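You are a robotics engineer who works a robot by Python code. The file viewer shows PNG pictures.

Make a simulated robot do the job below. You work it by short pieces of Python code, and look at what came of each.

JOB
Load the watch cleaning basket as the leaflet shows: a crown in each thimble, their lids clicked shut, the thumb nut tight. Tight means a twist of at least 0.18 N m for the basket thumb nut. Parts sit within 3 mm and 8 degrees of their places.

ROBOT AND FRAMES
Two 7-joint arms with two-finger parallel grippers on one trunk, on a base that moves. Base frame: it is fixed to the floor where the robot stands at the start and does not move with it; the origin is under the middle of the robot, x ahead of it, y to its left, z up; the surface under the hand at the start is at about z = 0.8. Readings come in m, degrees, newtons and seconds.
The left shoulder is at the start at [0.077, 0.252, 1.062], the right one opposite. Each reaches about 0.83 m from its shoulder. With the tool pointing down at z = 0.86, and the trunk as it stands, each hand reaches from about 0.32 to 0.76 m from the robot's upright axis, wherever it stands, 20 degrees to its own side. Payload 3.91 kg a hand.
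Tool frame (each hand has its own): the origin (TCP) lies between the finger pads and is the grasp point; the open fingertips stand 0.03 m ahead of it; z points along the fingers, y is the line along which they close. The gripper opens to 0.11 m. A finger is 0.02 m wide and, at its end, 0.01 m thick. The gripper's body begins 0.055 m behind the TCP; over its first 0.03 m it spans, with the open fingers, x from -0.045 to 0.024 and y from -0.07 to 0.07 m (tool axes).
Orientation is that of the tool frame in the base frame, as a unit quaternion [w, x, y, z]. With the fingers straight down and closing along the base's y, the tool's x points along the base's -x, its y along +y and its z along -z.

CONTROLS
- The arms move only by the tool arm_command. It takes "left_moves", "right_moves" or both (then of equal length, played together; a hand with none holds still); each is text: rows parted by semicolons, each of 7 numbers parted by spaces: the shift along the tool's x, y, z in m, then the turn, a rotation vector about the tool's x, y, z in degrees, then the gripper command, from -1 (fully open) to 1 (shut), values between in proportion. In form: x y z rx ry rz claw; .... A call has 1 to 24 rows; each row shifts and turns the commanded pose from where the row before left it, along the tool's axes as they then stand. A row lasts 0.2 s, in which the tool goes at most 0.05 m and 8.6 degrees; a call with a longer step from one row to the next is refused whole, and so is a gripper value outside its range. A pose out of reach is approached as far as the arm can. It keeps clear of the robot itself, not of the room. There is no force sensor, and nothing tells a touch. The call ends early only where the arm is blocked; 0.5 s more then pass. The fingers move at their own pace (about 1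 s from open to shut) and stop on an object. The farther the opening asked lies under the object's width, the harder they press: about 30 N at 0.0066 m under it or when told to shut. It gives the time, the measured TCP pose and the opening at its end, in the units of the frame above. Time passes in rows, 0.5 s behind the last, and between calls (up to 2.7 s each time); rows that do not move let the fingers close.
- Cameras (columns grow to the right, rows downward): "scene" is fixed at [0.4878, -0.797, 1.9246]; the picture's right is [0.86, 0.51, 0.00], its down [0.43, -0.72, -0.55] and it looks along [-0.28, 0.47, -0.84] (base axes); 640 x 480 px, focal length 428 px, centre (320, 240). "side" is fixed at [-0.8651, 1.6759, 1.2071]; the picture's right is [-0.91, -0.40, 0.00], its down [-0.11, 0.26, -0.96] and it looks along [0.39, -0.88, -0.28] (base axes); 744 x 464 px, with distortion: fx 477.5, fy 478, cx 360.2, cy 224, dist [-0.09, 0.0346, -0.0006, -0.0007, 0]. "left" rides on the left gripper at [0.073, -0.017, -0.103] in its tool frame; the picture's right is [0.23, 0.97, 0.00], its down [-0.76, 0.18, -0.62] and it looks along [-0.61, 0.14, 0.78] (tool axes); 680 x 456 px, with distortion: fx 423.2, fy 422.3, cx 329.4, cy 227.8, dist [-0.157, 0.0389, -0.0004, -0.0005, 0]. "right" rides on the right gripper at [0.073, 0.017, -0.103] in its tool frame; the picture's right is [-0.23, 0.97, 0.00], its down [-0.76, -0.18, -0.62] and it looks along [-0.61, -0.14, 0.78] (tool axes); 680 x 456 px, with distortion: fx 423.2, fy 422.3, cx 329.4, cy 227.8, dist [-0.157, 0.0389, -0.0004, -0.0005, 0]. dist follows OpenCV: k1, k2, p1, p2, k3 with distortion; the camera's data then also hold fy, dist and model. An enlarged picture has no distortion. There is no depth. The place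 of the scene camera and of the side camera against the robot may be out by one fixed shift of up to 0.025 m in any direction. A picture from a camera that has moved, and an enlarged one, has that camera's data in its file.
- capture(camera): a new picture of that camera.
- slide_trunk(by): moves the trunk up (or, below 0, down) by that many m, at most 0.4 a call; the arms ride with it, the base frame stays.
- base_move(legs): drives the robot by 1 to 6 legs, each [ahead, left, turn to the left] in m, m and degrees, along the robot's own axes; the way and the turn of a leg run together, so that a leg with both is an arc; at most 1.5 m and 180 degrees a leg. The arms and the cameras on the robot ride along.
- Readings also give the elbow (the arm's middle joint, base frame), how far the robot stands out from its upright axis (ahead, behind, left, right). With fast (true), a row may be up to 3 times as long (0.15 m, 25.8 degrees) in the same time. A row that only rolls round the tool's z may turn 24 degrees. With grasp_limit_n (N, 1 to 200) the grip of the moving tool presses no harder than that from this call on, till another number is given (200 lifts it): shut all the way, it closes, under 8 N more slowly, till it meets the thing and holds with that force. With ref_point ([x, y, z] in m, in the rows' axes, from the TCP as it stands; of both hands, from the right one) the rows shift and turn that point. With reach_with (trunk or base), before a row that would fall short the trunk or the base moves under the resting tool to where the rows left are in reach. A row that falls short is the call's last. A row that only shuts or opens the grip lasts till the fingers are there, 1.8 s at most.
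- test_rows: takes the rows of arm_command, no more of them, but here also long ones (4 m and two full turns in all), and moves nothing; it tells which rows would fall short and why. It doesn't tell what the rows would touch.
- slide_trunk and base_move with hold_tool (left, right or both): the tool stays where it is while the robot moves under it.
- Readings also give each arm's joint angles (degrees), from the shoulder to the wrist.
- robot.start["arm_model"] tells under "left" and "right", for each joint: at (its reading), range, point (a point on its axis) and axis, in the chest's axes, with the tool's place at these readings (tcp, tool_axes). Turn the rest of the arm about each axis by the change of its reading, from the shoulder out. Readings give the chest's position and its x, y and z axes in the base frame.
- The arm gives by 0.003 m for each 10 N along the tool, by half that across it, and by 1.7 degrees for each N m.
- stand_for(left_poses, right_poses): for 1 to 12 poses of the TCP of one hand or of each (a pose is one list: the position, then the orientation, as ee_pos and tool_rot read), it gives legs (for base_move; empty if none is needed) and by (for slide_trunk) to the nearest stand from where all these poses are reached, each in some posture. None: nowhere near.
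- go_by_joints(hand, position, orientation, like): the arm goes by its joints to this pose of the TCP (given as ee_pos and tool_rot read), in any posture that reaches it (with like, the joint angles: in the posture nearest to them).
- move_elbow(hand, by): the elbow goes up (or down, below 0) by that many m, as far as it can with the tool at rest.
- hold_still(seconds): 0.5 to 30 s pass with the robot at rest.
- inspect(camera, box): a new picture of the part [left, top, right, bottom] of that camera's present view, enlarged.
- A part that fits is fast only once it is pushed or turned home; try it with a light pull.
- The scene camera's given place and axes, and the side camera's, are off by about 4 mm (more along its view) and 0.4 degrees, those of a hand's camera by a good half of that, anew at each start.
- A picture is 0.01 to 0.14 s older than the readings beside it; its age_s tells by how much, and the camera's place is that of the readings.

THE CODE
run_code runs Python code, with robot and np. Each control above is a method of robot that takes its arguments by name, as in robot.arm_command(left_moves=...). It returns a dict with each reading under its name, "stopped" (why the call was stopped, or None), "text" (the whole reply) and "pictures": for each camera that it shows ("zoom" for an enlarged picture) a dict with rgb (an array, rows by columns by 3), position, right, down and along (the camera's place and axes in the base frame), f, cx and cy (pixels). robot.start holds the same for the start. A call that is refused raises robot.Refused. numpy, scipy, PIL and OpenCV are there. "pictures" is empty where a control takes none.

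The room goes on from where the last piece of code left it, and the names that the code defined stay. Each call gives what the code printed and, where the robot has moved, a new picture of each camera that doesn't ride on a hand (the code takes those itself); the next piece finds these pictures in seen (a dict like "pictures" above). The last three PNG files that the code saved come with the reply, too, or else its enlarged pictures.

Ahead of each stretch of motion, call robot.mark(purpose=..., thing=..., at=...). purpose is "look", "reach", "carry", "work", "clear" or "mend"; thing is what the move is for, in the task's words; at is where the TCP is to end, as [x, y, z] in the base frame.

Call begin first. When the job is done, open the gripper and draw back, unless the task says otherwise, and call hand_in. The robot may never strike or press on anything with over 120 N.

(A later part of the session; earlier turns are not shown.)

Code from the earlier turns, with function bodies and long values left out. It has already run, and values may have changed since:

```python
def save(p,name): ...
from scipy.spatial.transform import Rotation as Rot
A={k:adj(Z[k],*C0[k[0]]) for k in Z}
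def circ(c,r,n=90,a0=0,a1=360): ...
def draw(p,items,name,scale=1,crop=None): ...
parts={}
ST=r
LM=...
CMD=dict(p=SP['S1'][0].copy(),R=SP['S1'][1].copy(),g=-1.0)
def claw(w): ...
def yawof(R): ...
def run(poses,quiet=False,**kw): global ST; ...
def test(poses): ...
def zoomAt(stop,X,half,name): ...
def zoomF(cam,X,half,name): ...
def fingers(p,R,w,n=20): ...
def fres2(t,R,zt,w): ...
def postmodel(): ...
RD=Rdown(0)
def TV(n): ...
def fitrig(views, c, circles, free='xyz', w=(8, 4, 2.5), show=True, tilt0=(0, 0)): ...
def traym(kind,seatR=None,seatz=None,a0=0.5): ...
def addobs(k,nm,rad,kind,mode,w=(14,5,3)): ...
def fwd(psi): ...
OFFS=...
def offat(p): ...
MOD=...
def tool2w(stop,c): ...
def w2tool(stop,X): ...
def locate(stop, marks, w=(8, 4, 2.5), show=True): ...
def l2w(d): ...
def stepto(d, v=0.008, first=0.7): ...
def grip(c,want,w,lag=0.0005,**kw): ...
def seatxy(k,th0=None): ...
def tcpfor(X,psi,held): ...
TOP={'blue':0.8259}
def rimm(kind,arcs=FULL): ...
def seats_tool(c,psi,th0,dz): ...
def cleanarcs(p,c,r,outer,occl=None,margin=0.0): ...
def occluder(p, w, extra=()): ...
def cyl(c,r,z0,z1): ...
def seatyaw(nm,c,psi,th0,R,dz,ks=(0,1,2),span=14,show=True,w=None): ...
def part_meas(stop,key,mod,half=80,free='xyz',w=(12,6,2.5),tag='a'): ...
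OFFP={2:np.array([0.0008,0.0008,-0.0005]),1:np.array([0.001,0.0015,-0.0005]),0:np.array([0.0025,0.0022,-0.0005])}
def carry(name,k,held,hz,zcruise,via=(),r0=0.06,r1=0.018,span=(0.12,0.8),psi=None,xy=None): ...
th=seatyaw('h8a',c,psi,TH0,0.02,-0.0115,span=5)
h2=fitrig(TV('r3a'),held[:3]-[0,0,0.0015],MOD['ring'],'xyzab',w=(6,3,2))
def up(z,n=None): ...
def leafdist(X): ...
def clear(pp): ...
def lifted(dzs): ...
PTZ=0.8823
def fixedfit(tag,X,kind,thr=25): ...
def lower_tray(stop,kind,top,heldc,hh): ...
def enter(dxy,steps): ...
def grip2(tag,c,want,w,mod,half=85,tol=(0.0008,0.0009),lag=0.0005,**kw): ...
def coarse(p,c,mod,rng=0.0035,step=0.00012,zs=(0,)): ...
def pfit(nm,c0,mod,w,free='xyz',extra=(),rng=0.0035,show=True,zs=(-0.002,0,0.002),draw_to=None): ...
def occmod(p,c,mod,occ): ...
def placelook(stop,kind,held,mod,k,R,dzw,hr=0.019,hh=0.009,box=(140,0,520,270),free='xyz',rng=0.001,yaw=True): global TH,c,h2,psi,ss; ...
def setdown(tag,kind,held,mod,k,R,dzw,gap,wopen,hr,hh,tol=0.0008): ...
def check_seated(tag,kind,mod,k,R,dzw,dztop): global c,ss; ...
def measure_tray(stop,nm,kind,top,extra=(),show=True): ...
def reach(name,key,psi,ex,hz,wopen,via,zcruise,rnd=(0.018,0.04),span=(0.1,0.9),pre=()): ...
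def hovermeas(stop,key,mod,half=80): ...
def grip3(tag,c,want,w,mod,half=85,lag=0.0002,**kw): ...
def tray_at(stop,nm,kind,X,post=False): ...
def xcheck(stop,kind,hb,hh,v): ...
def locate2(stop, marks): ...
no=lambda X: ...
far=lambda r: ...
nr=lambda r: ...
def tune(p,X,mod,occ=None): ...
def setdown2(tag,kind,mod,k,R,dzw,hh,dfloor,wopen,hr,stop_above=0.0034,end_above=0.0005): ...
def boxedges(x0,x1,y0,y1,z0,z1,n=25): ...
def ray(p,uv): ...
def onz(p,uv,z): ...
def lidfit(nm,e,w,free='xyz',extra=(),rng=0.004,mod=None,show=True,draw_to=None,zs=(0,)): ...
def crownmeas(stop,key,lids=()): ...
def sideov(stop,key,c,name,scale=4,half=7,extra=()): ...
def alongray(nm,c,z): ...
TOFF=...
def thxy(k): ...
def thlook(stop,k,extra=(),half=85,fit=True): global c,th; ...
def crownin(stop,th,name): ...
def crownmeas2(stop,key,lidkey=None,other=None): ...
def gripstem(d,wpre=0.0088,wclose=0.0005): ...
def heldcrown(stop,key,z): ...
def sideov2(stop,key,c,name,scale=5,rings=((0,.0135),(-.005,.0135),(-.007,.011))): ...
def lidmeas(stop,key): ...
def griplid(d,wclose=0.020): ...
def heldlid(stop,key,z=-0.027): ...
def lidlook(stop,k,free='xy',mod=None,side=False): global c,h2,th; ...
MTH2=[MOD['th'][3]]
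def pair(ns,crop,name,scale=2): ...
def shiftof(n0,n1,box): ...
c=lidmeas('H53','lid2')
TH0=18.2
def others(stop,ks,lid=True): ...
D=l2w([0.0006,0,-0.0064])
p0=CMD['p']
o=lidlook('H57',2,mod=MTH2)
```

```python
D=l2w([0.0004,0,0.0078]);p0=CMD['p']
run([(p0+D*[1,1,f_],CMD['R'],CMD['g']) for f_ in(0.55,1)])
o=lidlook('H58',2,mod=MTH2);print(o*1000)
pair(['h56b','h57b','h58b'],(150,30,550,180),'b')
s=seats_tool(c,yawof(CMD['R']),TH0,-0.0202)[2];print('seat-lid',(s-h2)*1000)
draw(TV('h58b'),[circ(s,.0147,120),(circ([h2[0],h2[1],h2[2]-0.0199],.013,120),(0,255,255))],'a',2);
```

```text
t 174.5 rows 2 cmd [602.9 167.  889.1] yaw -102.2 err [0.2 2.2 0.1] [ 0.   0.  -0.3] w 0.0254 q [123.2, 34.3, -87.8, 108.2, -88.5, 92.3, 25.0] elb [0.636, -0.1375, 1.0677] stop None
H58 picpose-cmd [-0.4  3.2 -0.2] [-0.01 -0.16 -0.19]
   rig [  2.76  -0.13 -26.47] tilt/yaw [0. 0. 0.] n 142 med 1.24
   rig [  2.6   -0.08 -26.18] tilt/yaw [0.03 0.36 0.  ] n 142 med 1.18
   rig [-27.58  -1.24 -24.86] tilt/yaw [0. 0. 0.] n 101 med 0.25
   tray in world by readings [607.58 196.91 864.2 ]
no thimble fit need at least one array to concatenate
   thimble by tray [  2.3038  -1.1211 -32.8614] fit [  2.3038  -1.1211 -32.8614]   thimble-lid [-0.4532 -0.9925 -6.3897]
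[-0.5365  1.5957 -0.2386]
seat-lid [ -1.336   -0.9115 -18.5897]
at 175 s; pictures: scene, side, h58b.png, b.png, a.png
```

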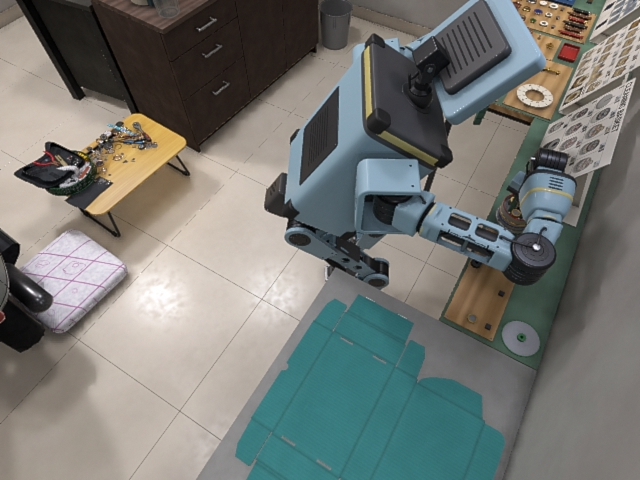

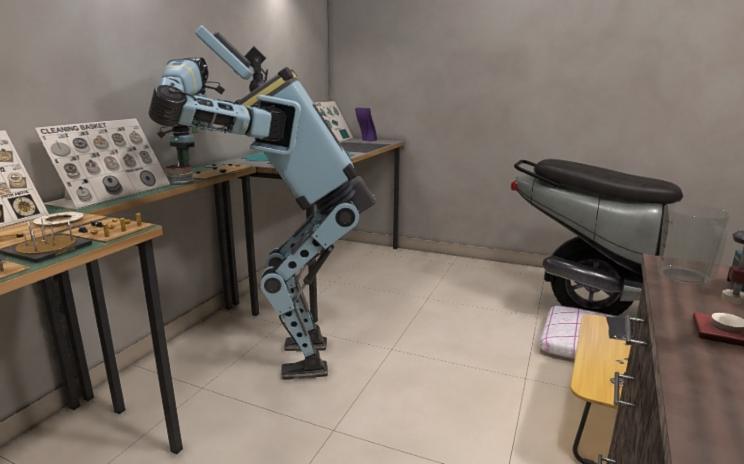

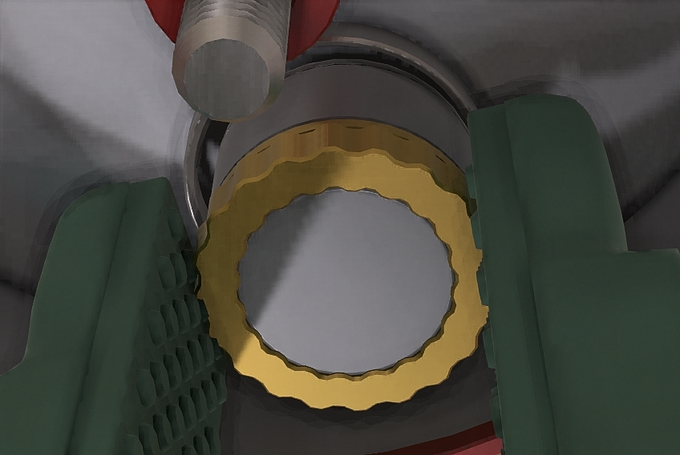

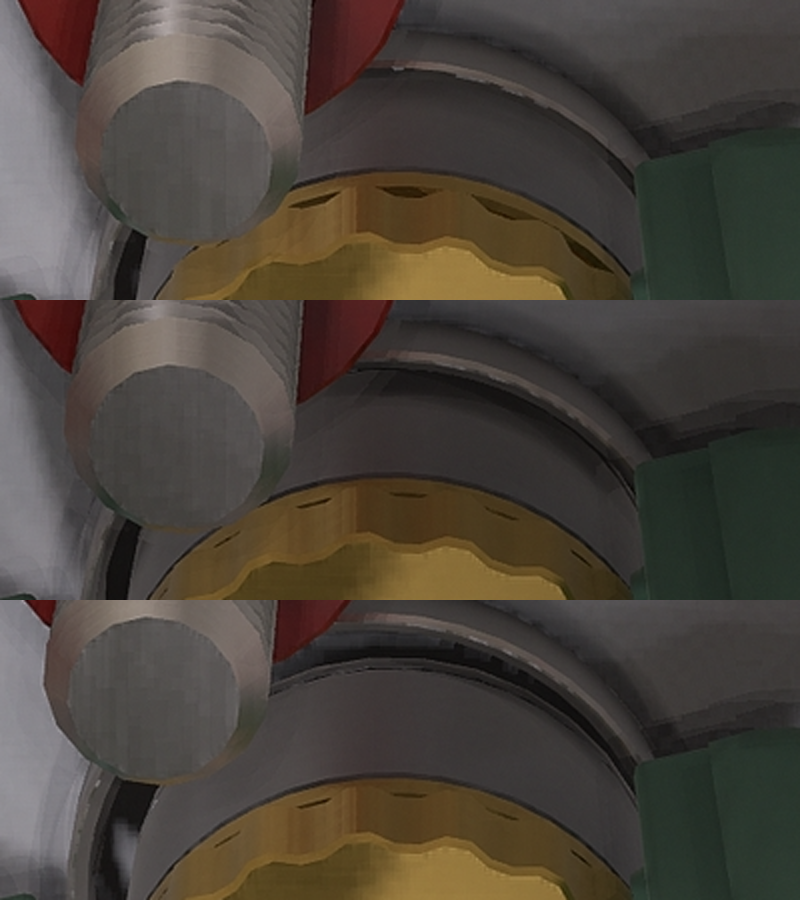

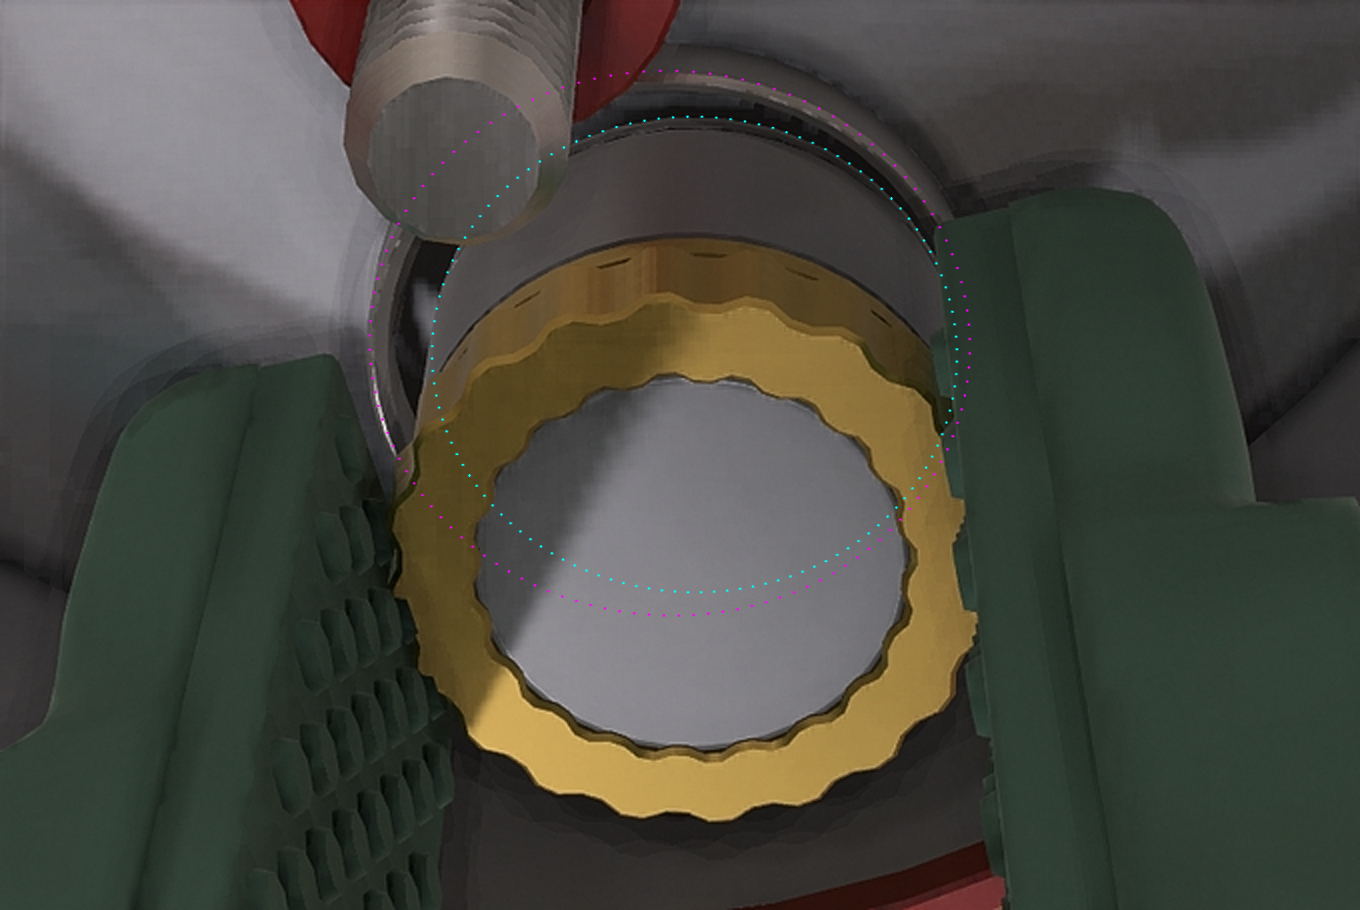

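```python
robot.mark(purpose='clear',thing='lid 2',at=[float(x) for x in CMD['p']-[0,0,0.002]])
D=l2w([-0.0010,-0.0008,-0.0022]);p0=CMD['p']
run([(p0+D*[1,1,0.3],CMD['R'],CMD['g']),(p0+D,CMD['R'],CMD['g']),(p0+D,CMD['R'],CMD['g']),(p0+D,CMD['R'],claw(0.0325))])
o=lidlook('R15',2,mod=MTH2);print(o*1000)
TH=seatyaw('r15a',c,yawof(CMD['R']),TH0,0.0147,-0.0202,span=5)
others('R15',[1,2]);others('R15',[0],False)
S3=seats_tool(c,yawof(CMD['R']),TH0,-0.0202);draw(TV('r15a'),[circ(s,.0147,80) for s in S3],'a',2);save(A['r15k0'],'b.png')
```

```text
t 175.6 rows 4 cmd [602.4 168.1 886.9] yaw -102.2 err [-1.5  2.6 -0.1] [ 0.02  0.16 -0.3 ] w 0.0326 q [122.9, 34.1, -87.9, 108.1, -88.8, 92.1, 25.1] elb [0.6392, -0.135, 1.0656] stop None
R15 picpose-cmd [-2.   1.8 -1.2] [ 0.05  0.1  -0.2 ]
   rig [  2.85  -0.06 -26.29] tilt/yaw [0. 0. 0.] n 174 med 1.39
   rig [  1.92   0.19 -24.62] tilt/yaw [0.66 1.21 0.  ] n 175 med 1.16
   rig [-26.79  -0.49 -22.06] tilt/yaw [0. 0. 0.] n 102 med 0.25
   tray in world by readings [605.87 196.61 864.2 ]
no thimble fit need at least one array to concatenate
   thimble by tray [  3.0877  -0.3643 -30.0564] fit [  3.0877  -0.3643 -30.0564]   thimble-lid [ 0.2363 -0.3059 -3.7671]
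[-0.54    1.3753 -0.8436]
r15a seat yaw 18.2 score 5.3 median 3.9
  seat 1 lid off seat [0.46 0.24] top under rim 2.96 tilt [-0.4  0.5]
  seat 2 lid off seat [0.64 0.23] top under rim 4.21 tilt [-0.1  0.5]
  seat 0 thimble off seat [ 0.49 -0.66] top under rim 7.75 tilt [-1.2 -2.6]
at 176 s; pictures: scene, side, r15k0.png, a.png, b.png
```

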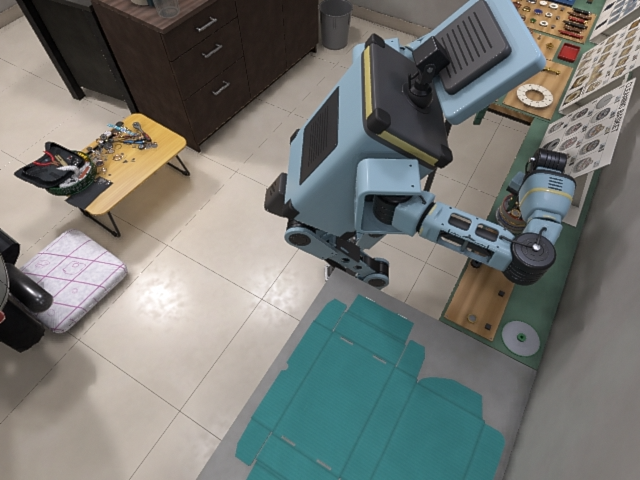

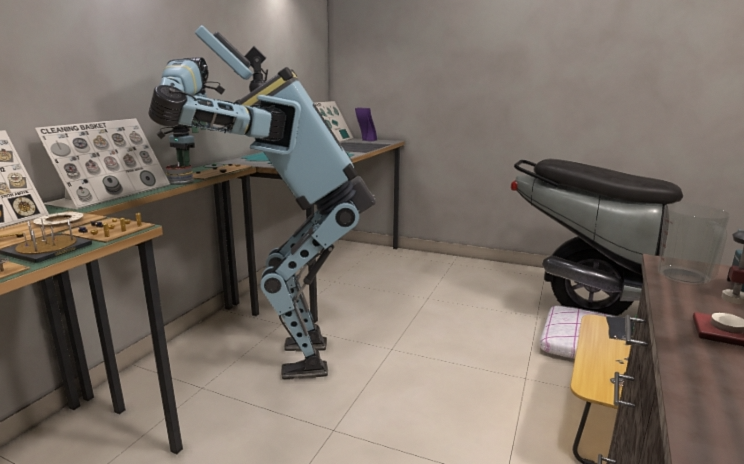

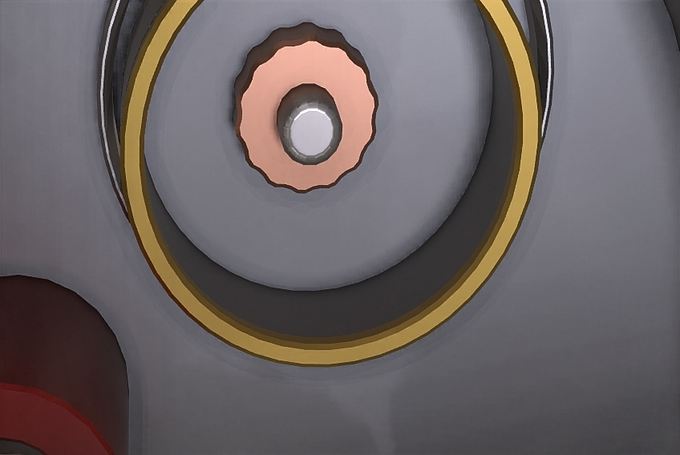

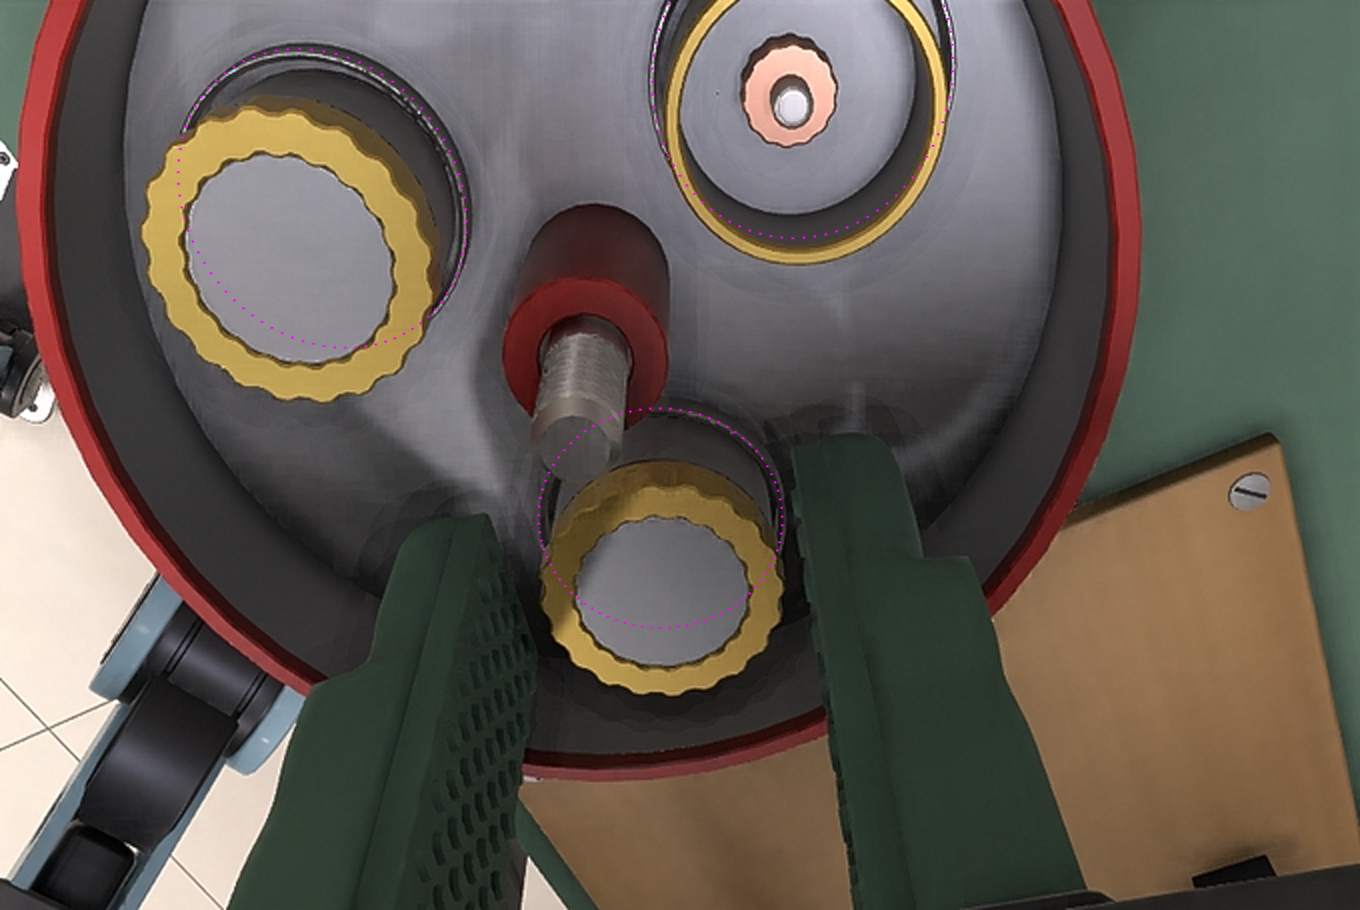

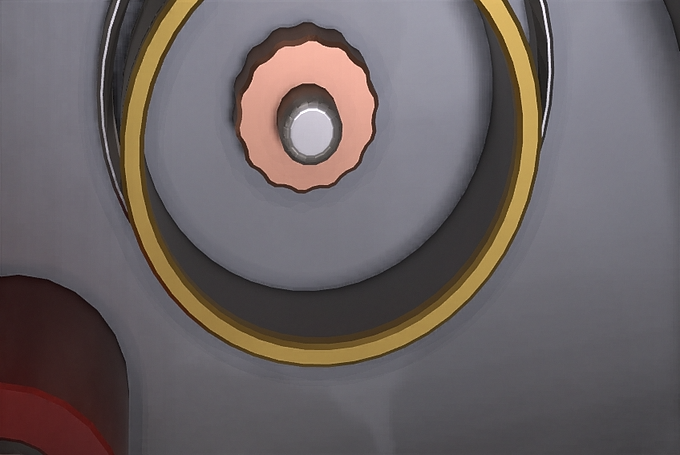

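```python
PSI={0:18.2,1:-41.8,2:-101.8}
reach('lid 3','lid3',-25,0.001,0.8465,0.038,[up(0.922)],0.890,rnd=(0.018,0.05),span=(0.16,0.9))
c=lidmeas('H59','lid3')
```

```text
t 179.6 rows 17 cmd [ 612.2 -196.7  847.6] yaw -25.0 err [-2.8  1.6 -0.3] [ 0.27  0.17 -0.18] w 0.0374 q [113.5, 102.2, -87.2, 133.0, -92.4, 84.4, -95.2] elb [0.4296, -0.4434, 1.0683] stop None
H59 picpose-cmd [-2.7 -0.2 -1. ] [ 0.27  0.09 -0.17]
   rig [  3.71  -0.   -36.98] tilt/yaw [0. 0. 0.] n 184 med 1.82
   expected [  2.4646   0.6302 -36.939 ]
at 180 s; pictures: scene, side, b.png, dz.png, a.png
```

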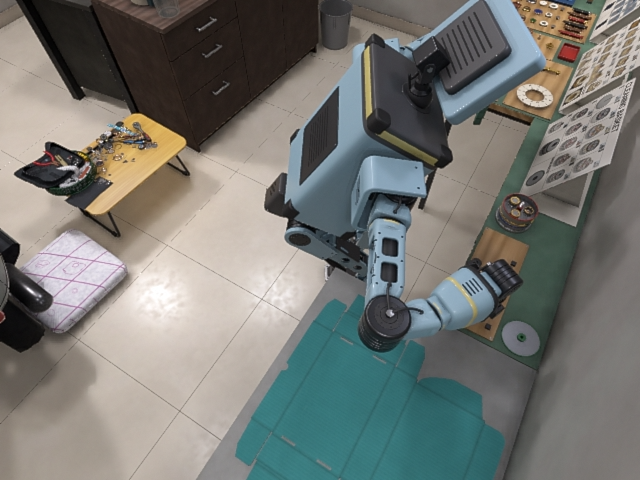

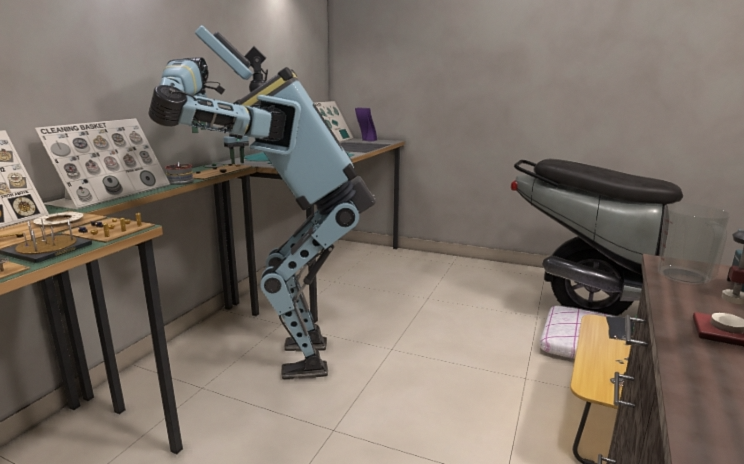

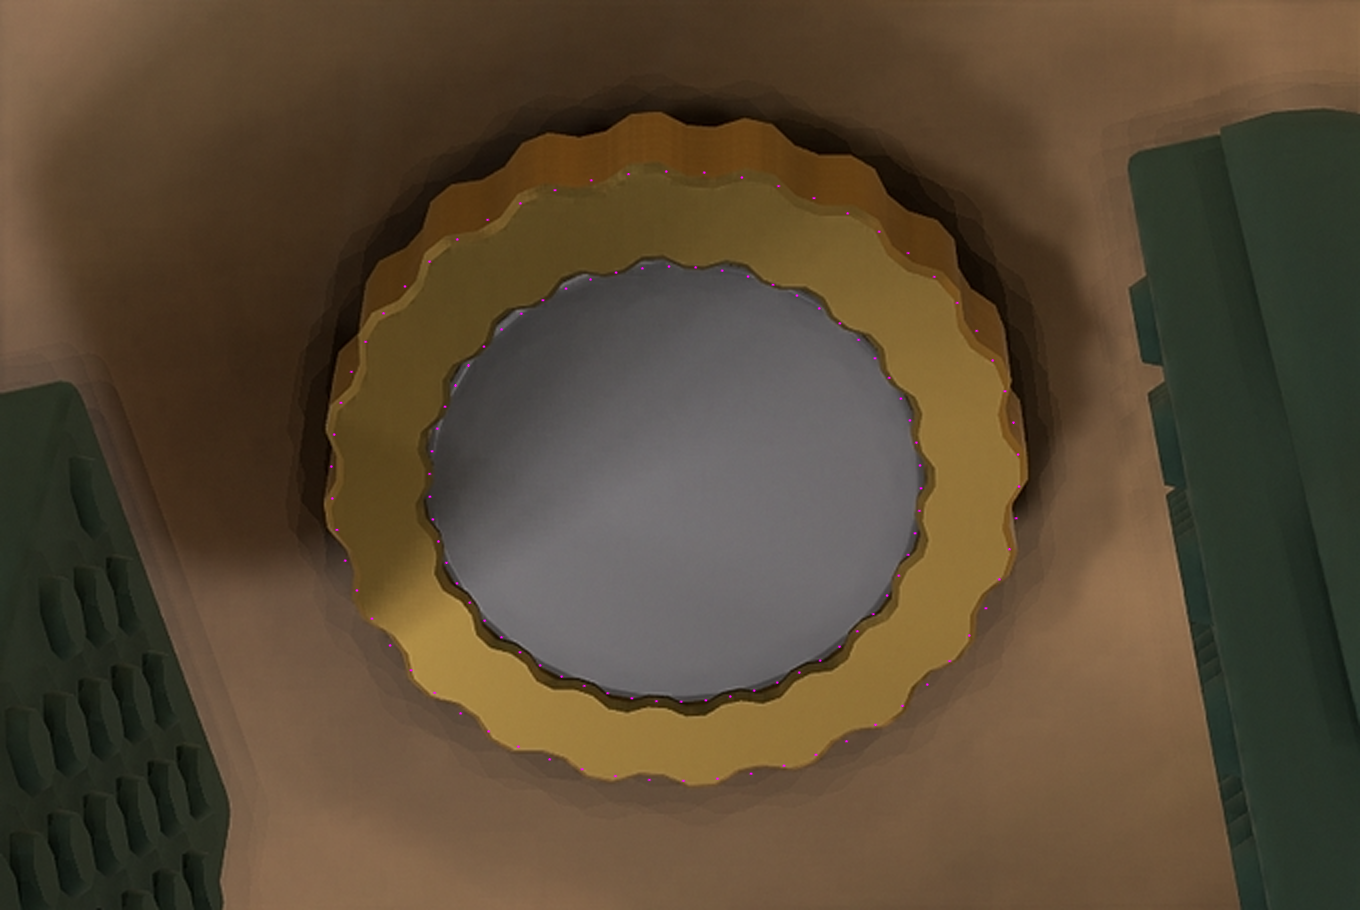

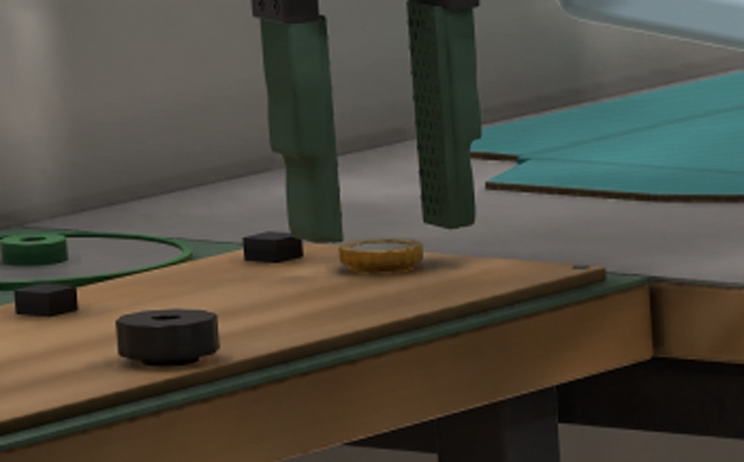

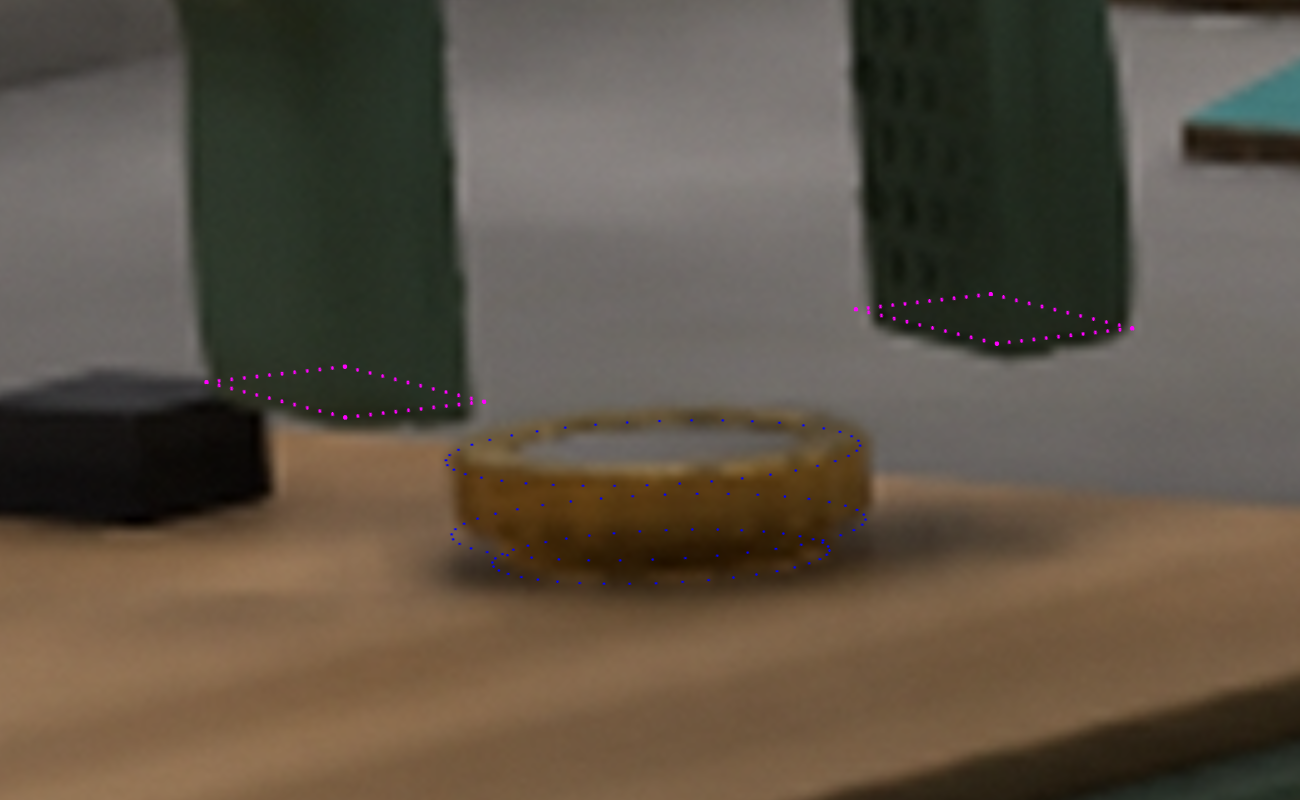

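```python
o=(parts['lid3']-CMD['R']@RD.T@c[:3])-CMD['p'];OFFS.append((parts['lid3'],(o+[-0.0013,0.0007,-0.0015])/2));print(o*1000,c*1000)
zoomAt('H59',LM['greenhub'],120,'h59g')
griplid(np.array([0.0013,0.0,-0.0091]))
held=heldlid('G18','lid3');print(held*1000)
```

```text
[-3.7284  1.9744 -0.6142] [  3.7074  -0.0013 -36.9751]
t 181.1 rows 4 cmd [ 613.4 -197.3  838.5] yaw -25.0 err [-3.4  1.6  0.2] [ 0.27  0.17 -0.18] w 0.0254 q [112.5, 101.8, -88.1, 132.7, -93.6, 82.9, -95.1] elb [0.4307, -0.4444, 1.0666] stop None
G18 picpose-cmd [-3.4  0.3 -1.3] [ 0.14  0.18 -0.2 ]
   rig [  2.22   0.01 -26.63] tilt/yaw [0. 0. 0.] n 156 med 1.98
   rig [  2.26   0.   -26.7 ] tilt/yaw [-0.12 -0.06  0.  ] n 156 med 2.00
[  2.2202   0.006  -26.627 ]
at 181 s; pictures: scene, side, b.png, dz.png, a.png
```

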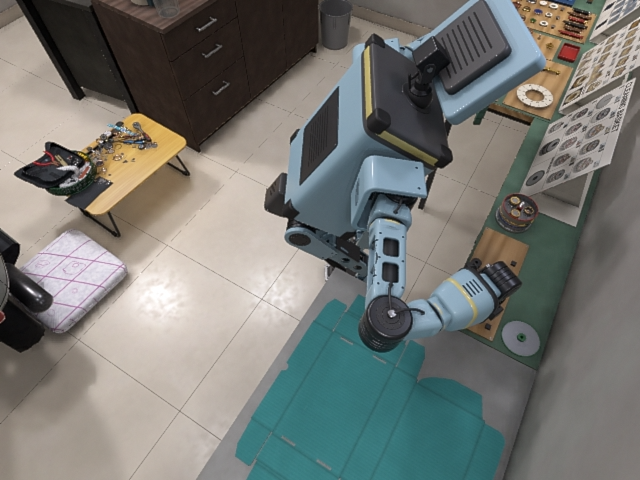

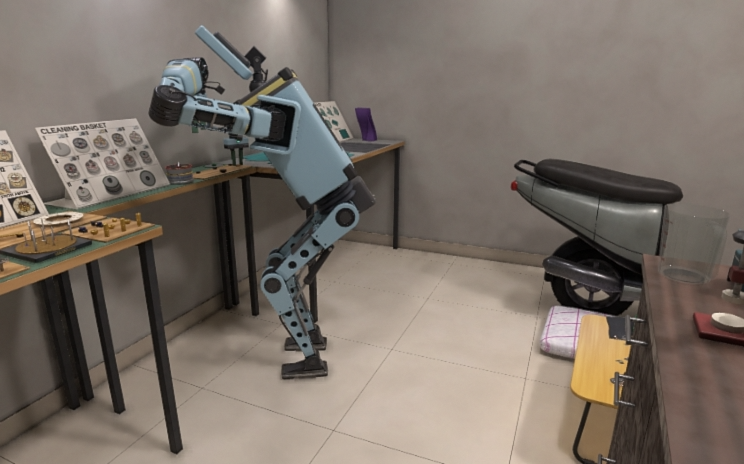

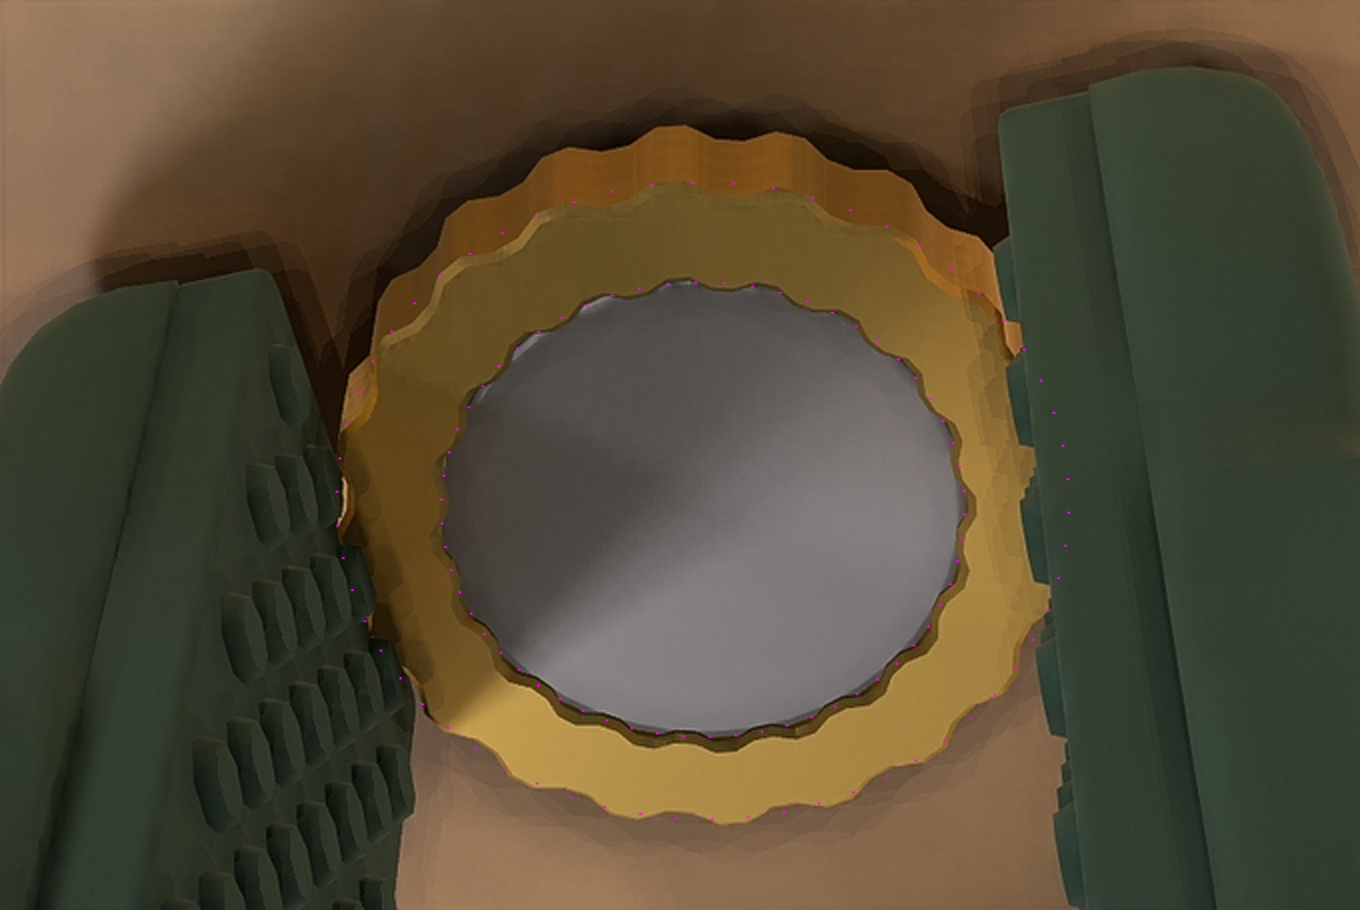

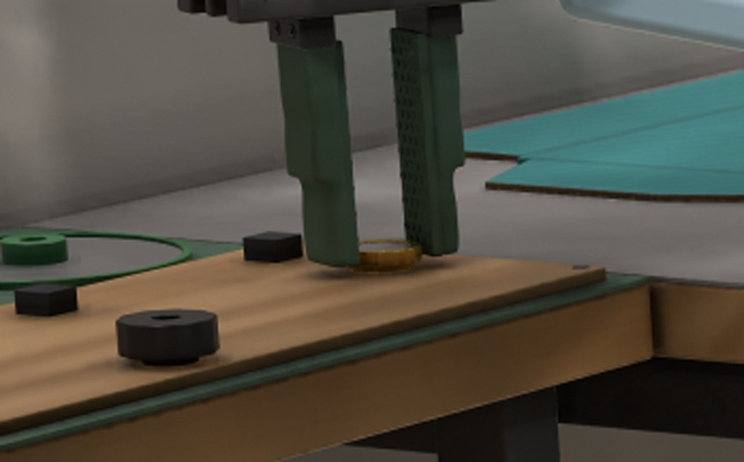

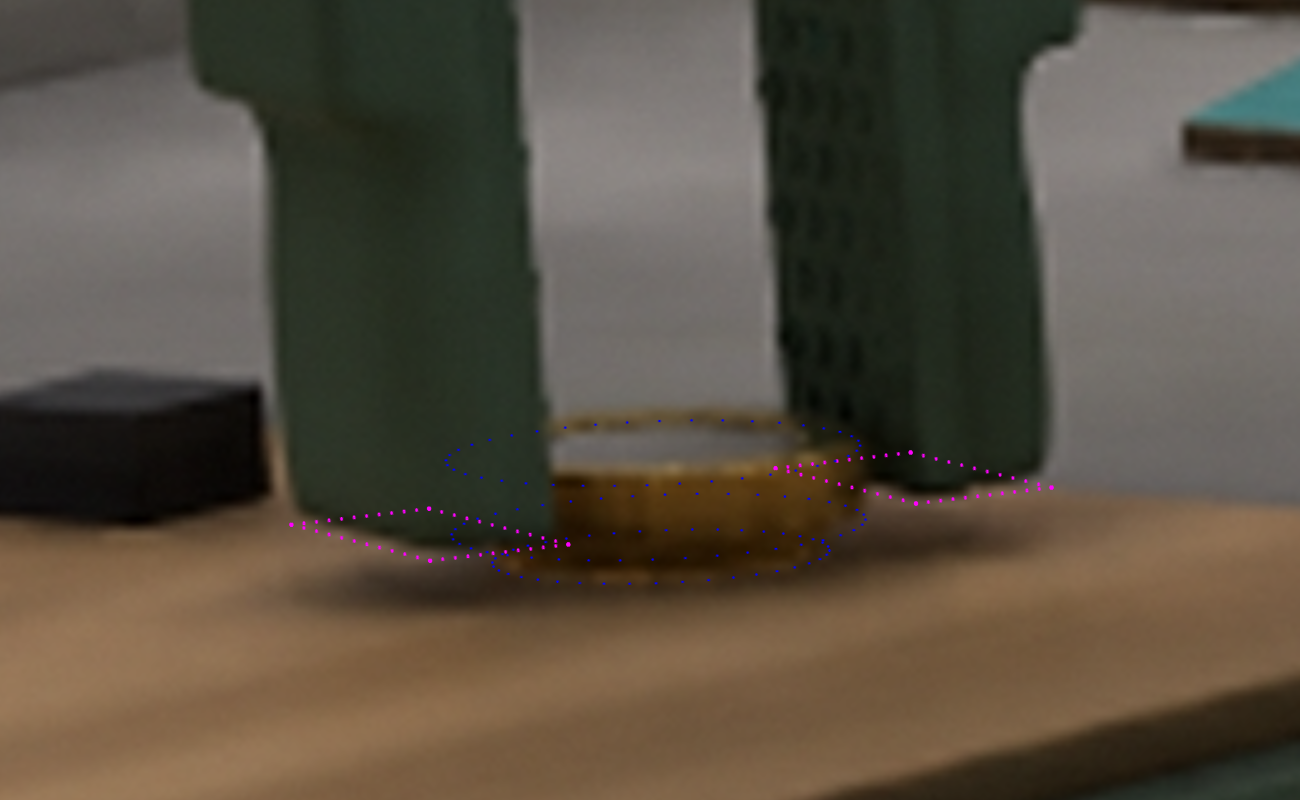

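```python
OFFP[0]=np.array([-0.0003,0.0015,-0.0005])
carry('lid 3',0,held,0.8985,0.930,r0=0.08,r1=0.013,xy=thxy(0))
OFFP[0]=lidlook('H60',0);print(OFFP[0]*1000)
TH=seatyaw('h60a',c,yawof(CMD['R']),TH0,0.0147,-0.0202,span=5)
others('H60',[1,2])
draw(TV('h60b'),[circ(h2-[0,0,.0003],.00962,60),circ(h2-[0,0,.0047],.01345,60)]+[(circ(th+[0,0,m[2]],m[3],60),(0,255,255)) for m in MOD['th'][1::2]],'a',2);save(A['h60a'],'b.png')
```

```text
t 184.6 rows 15 cmd [632.  202.3 899. ] yaw 18.2 err [0.1 1.4 0.9] [-0.21 -0.15 -0.14] w 0.0254 q [122.6, 28.5, -85.7, 96.8, -89.3, 94.5, -101.1] elb [0.6382, -0.1053, 1.0637] stop None
H60 picpose-cmd [-0.7  0.7 -1.5] [-0.08 -0.03 -0.05]
   rig [  2.13   0.12 -26.43] tilt/yaw [0. 0. 0.] n 155 med 1.50
   rig [  2.23   0.08 -26.56] tilt/yaw [ 0.57 -0.07  0.  ] n 153 med 1.38
   rig [-25.08   0.75 -34.43] tilt/yaw [0. 0. 0.] n 101 med 0.25
   tray in world by readings [607.7  196.19 864.26]
   rig [  3.14   0.53 -42.43] tilt/yaw [0. 0. 0.] n 60 med 0.45
   thimble by tray [  3.1055   0.6514 -42.4315] fit [  3.1387   0.529  -42.4315]   thimble-lid [  1.0061   0.4048 -16.0063]
[-0.9394  0.6104 -0.5685]
h60a seat yaw 18.2 score 2.9 median 2.2
  seat 1 lid off seat [ 0.25 -0.33] top under rim 4.04 tilt [ 1.1 -0.2]
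  seat 2 lid off seat [ 0.45 -0.02] top under rim 3.03 tilt [0.1 1.2]
at 185 s; pictures: scene, side, h60k2.png, a.png, b.png
```

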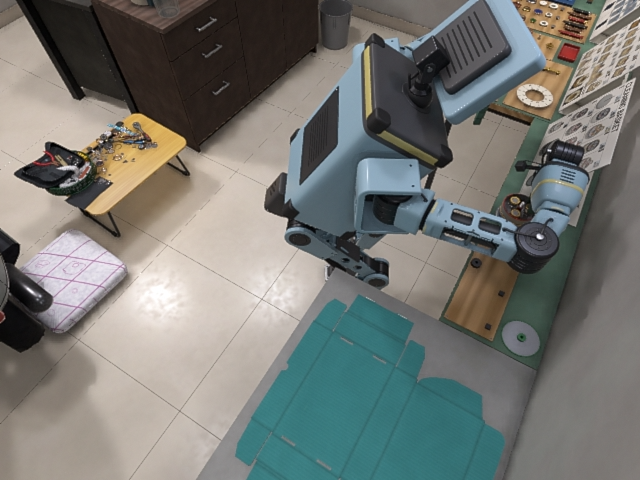

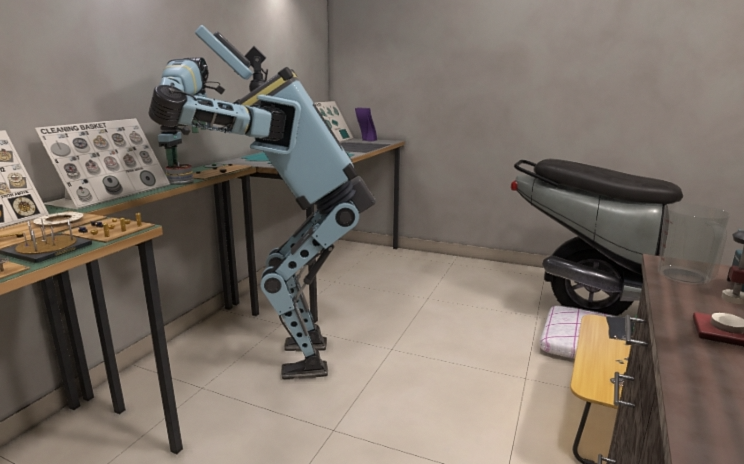

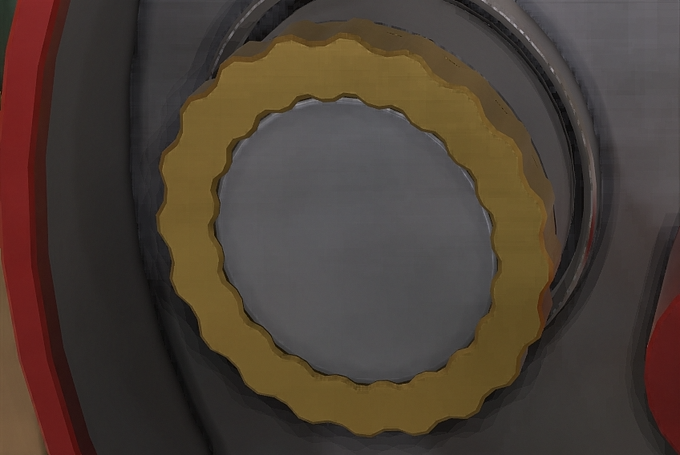

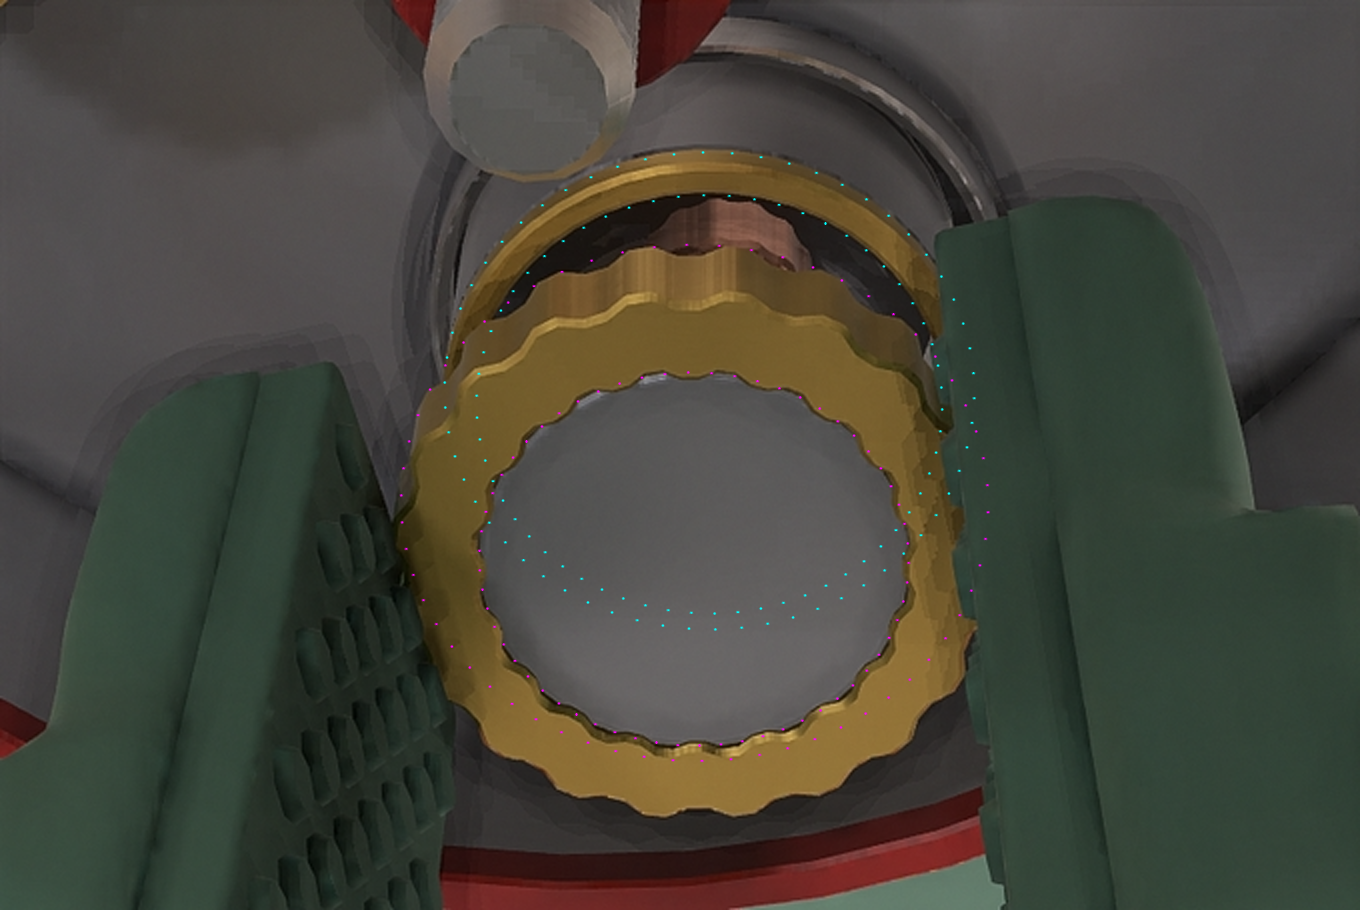

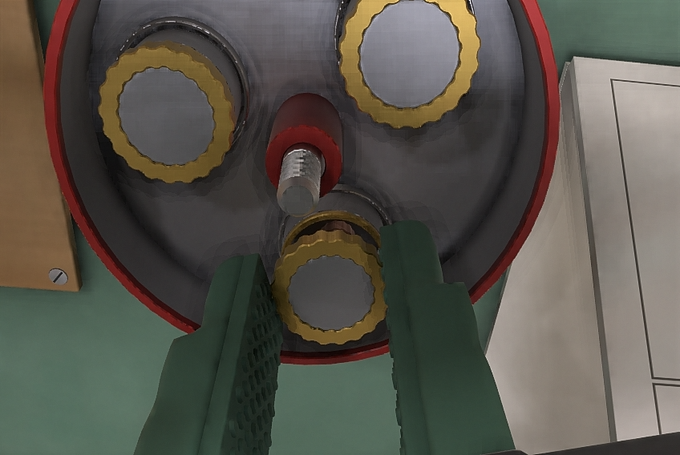

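```python
held=h2.copy()
TOFF[0]=Rot.from_euler('z',yawof(CMD['R']),degrees=True).apply((th-seats_tool(c,yawof(CMD['R']),TH0,-0.008)[0])*[1,1,0])
run(stepto(np.array([0.0008,0.0002,-0.0061])))
o=lidlook('H61',0);print(o*1000)
```

```text
t 185.3 rows 2 cmd [632.7 202.8 892.9] yaw 18.2 err [-0.6  0.3  0.3] [-0.21 -0.15 -0.14] w 0.0254 q [122.0, 28.4, -86.0, 96.7, -89.8, 94.0, -101.2] elb [0.6412, -0.1022, 1.0639] stop None
H61 picpose-cmd [-1.2  0.7 -0.7] [-0.08 -0.08 -0.13]
   rig [  2.17   0.12 -26.48] tilt/yaw [0. 0. 0.] n 155 med 1.47
   rig [  2.17   0.1  -26.45] tilt/yaw [0.49 0.09 0.  ] n 155 med 1.51
   rig [-25.76   0.36 -28.6 ] tilt/yaw [0. 0. 0.] n 100 med 0.25
   tray in world by readings [607.26 195.56 864.07]
   rig [  2.3    0.25 -36.6 ] tilt/yaw [0. 0. 0.] n 29 med 0.23
   thimble by tray [  2.4539   0.1481 -36.5995] fit [  2.2958   0.2466 -36.5995]   thimble-lid [  0.1275   0.1307 -10.1159]
[-1.1054  0.7462 -0.3005]
at 185 s; pictures: scene, side, h61a.png, h61b.png, a.png
```

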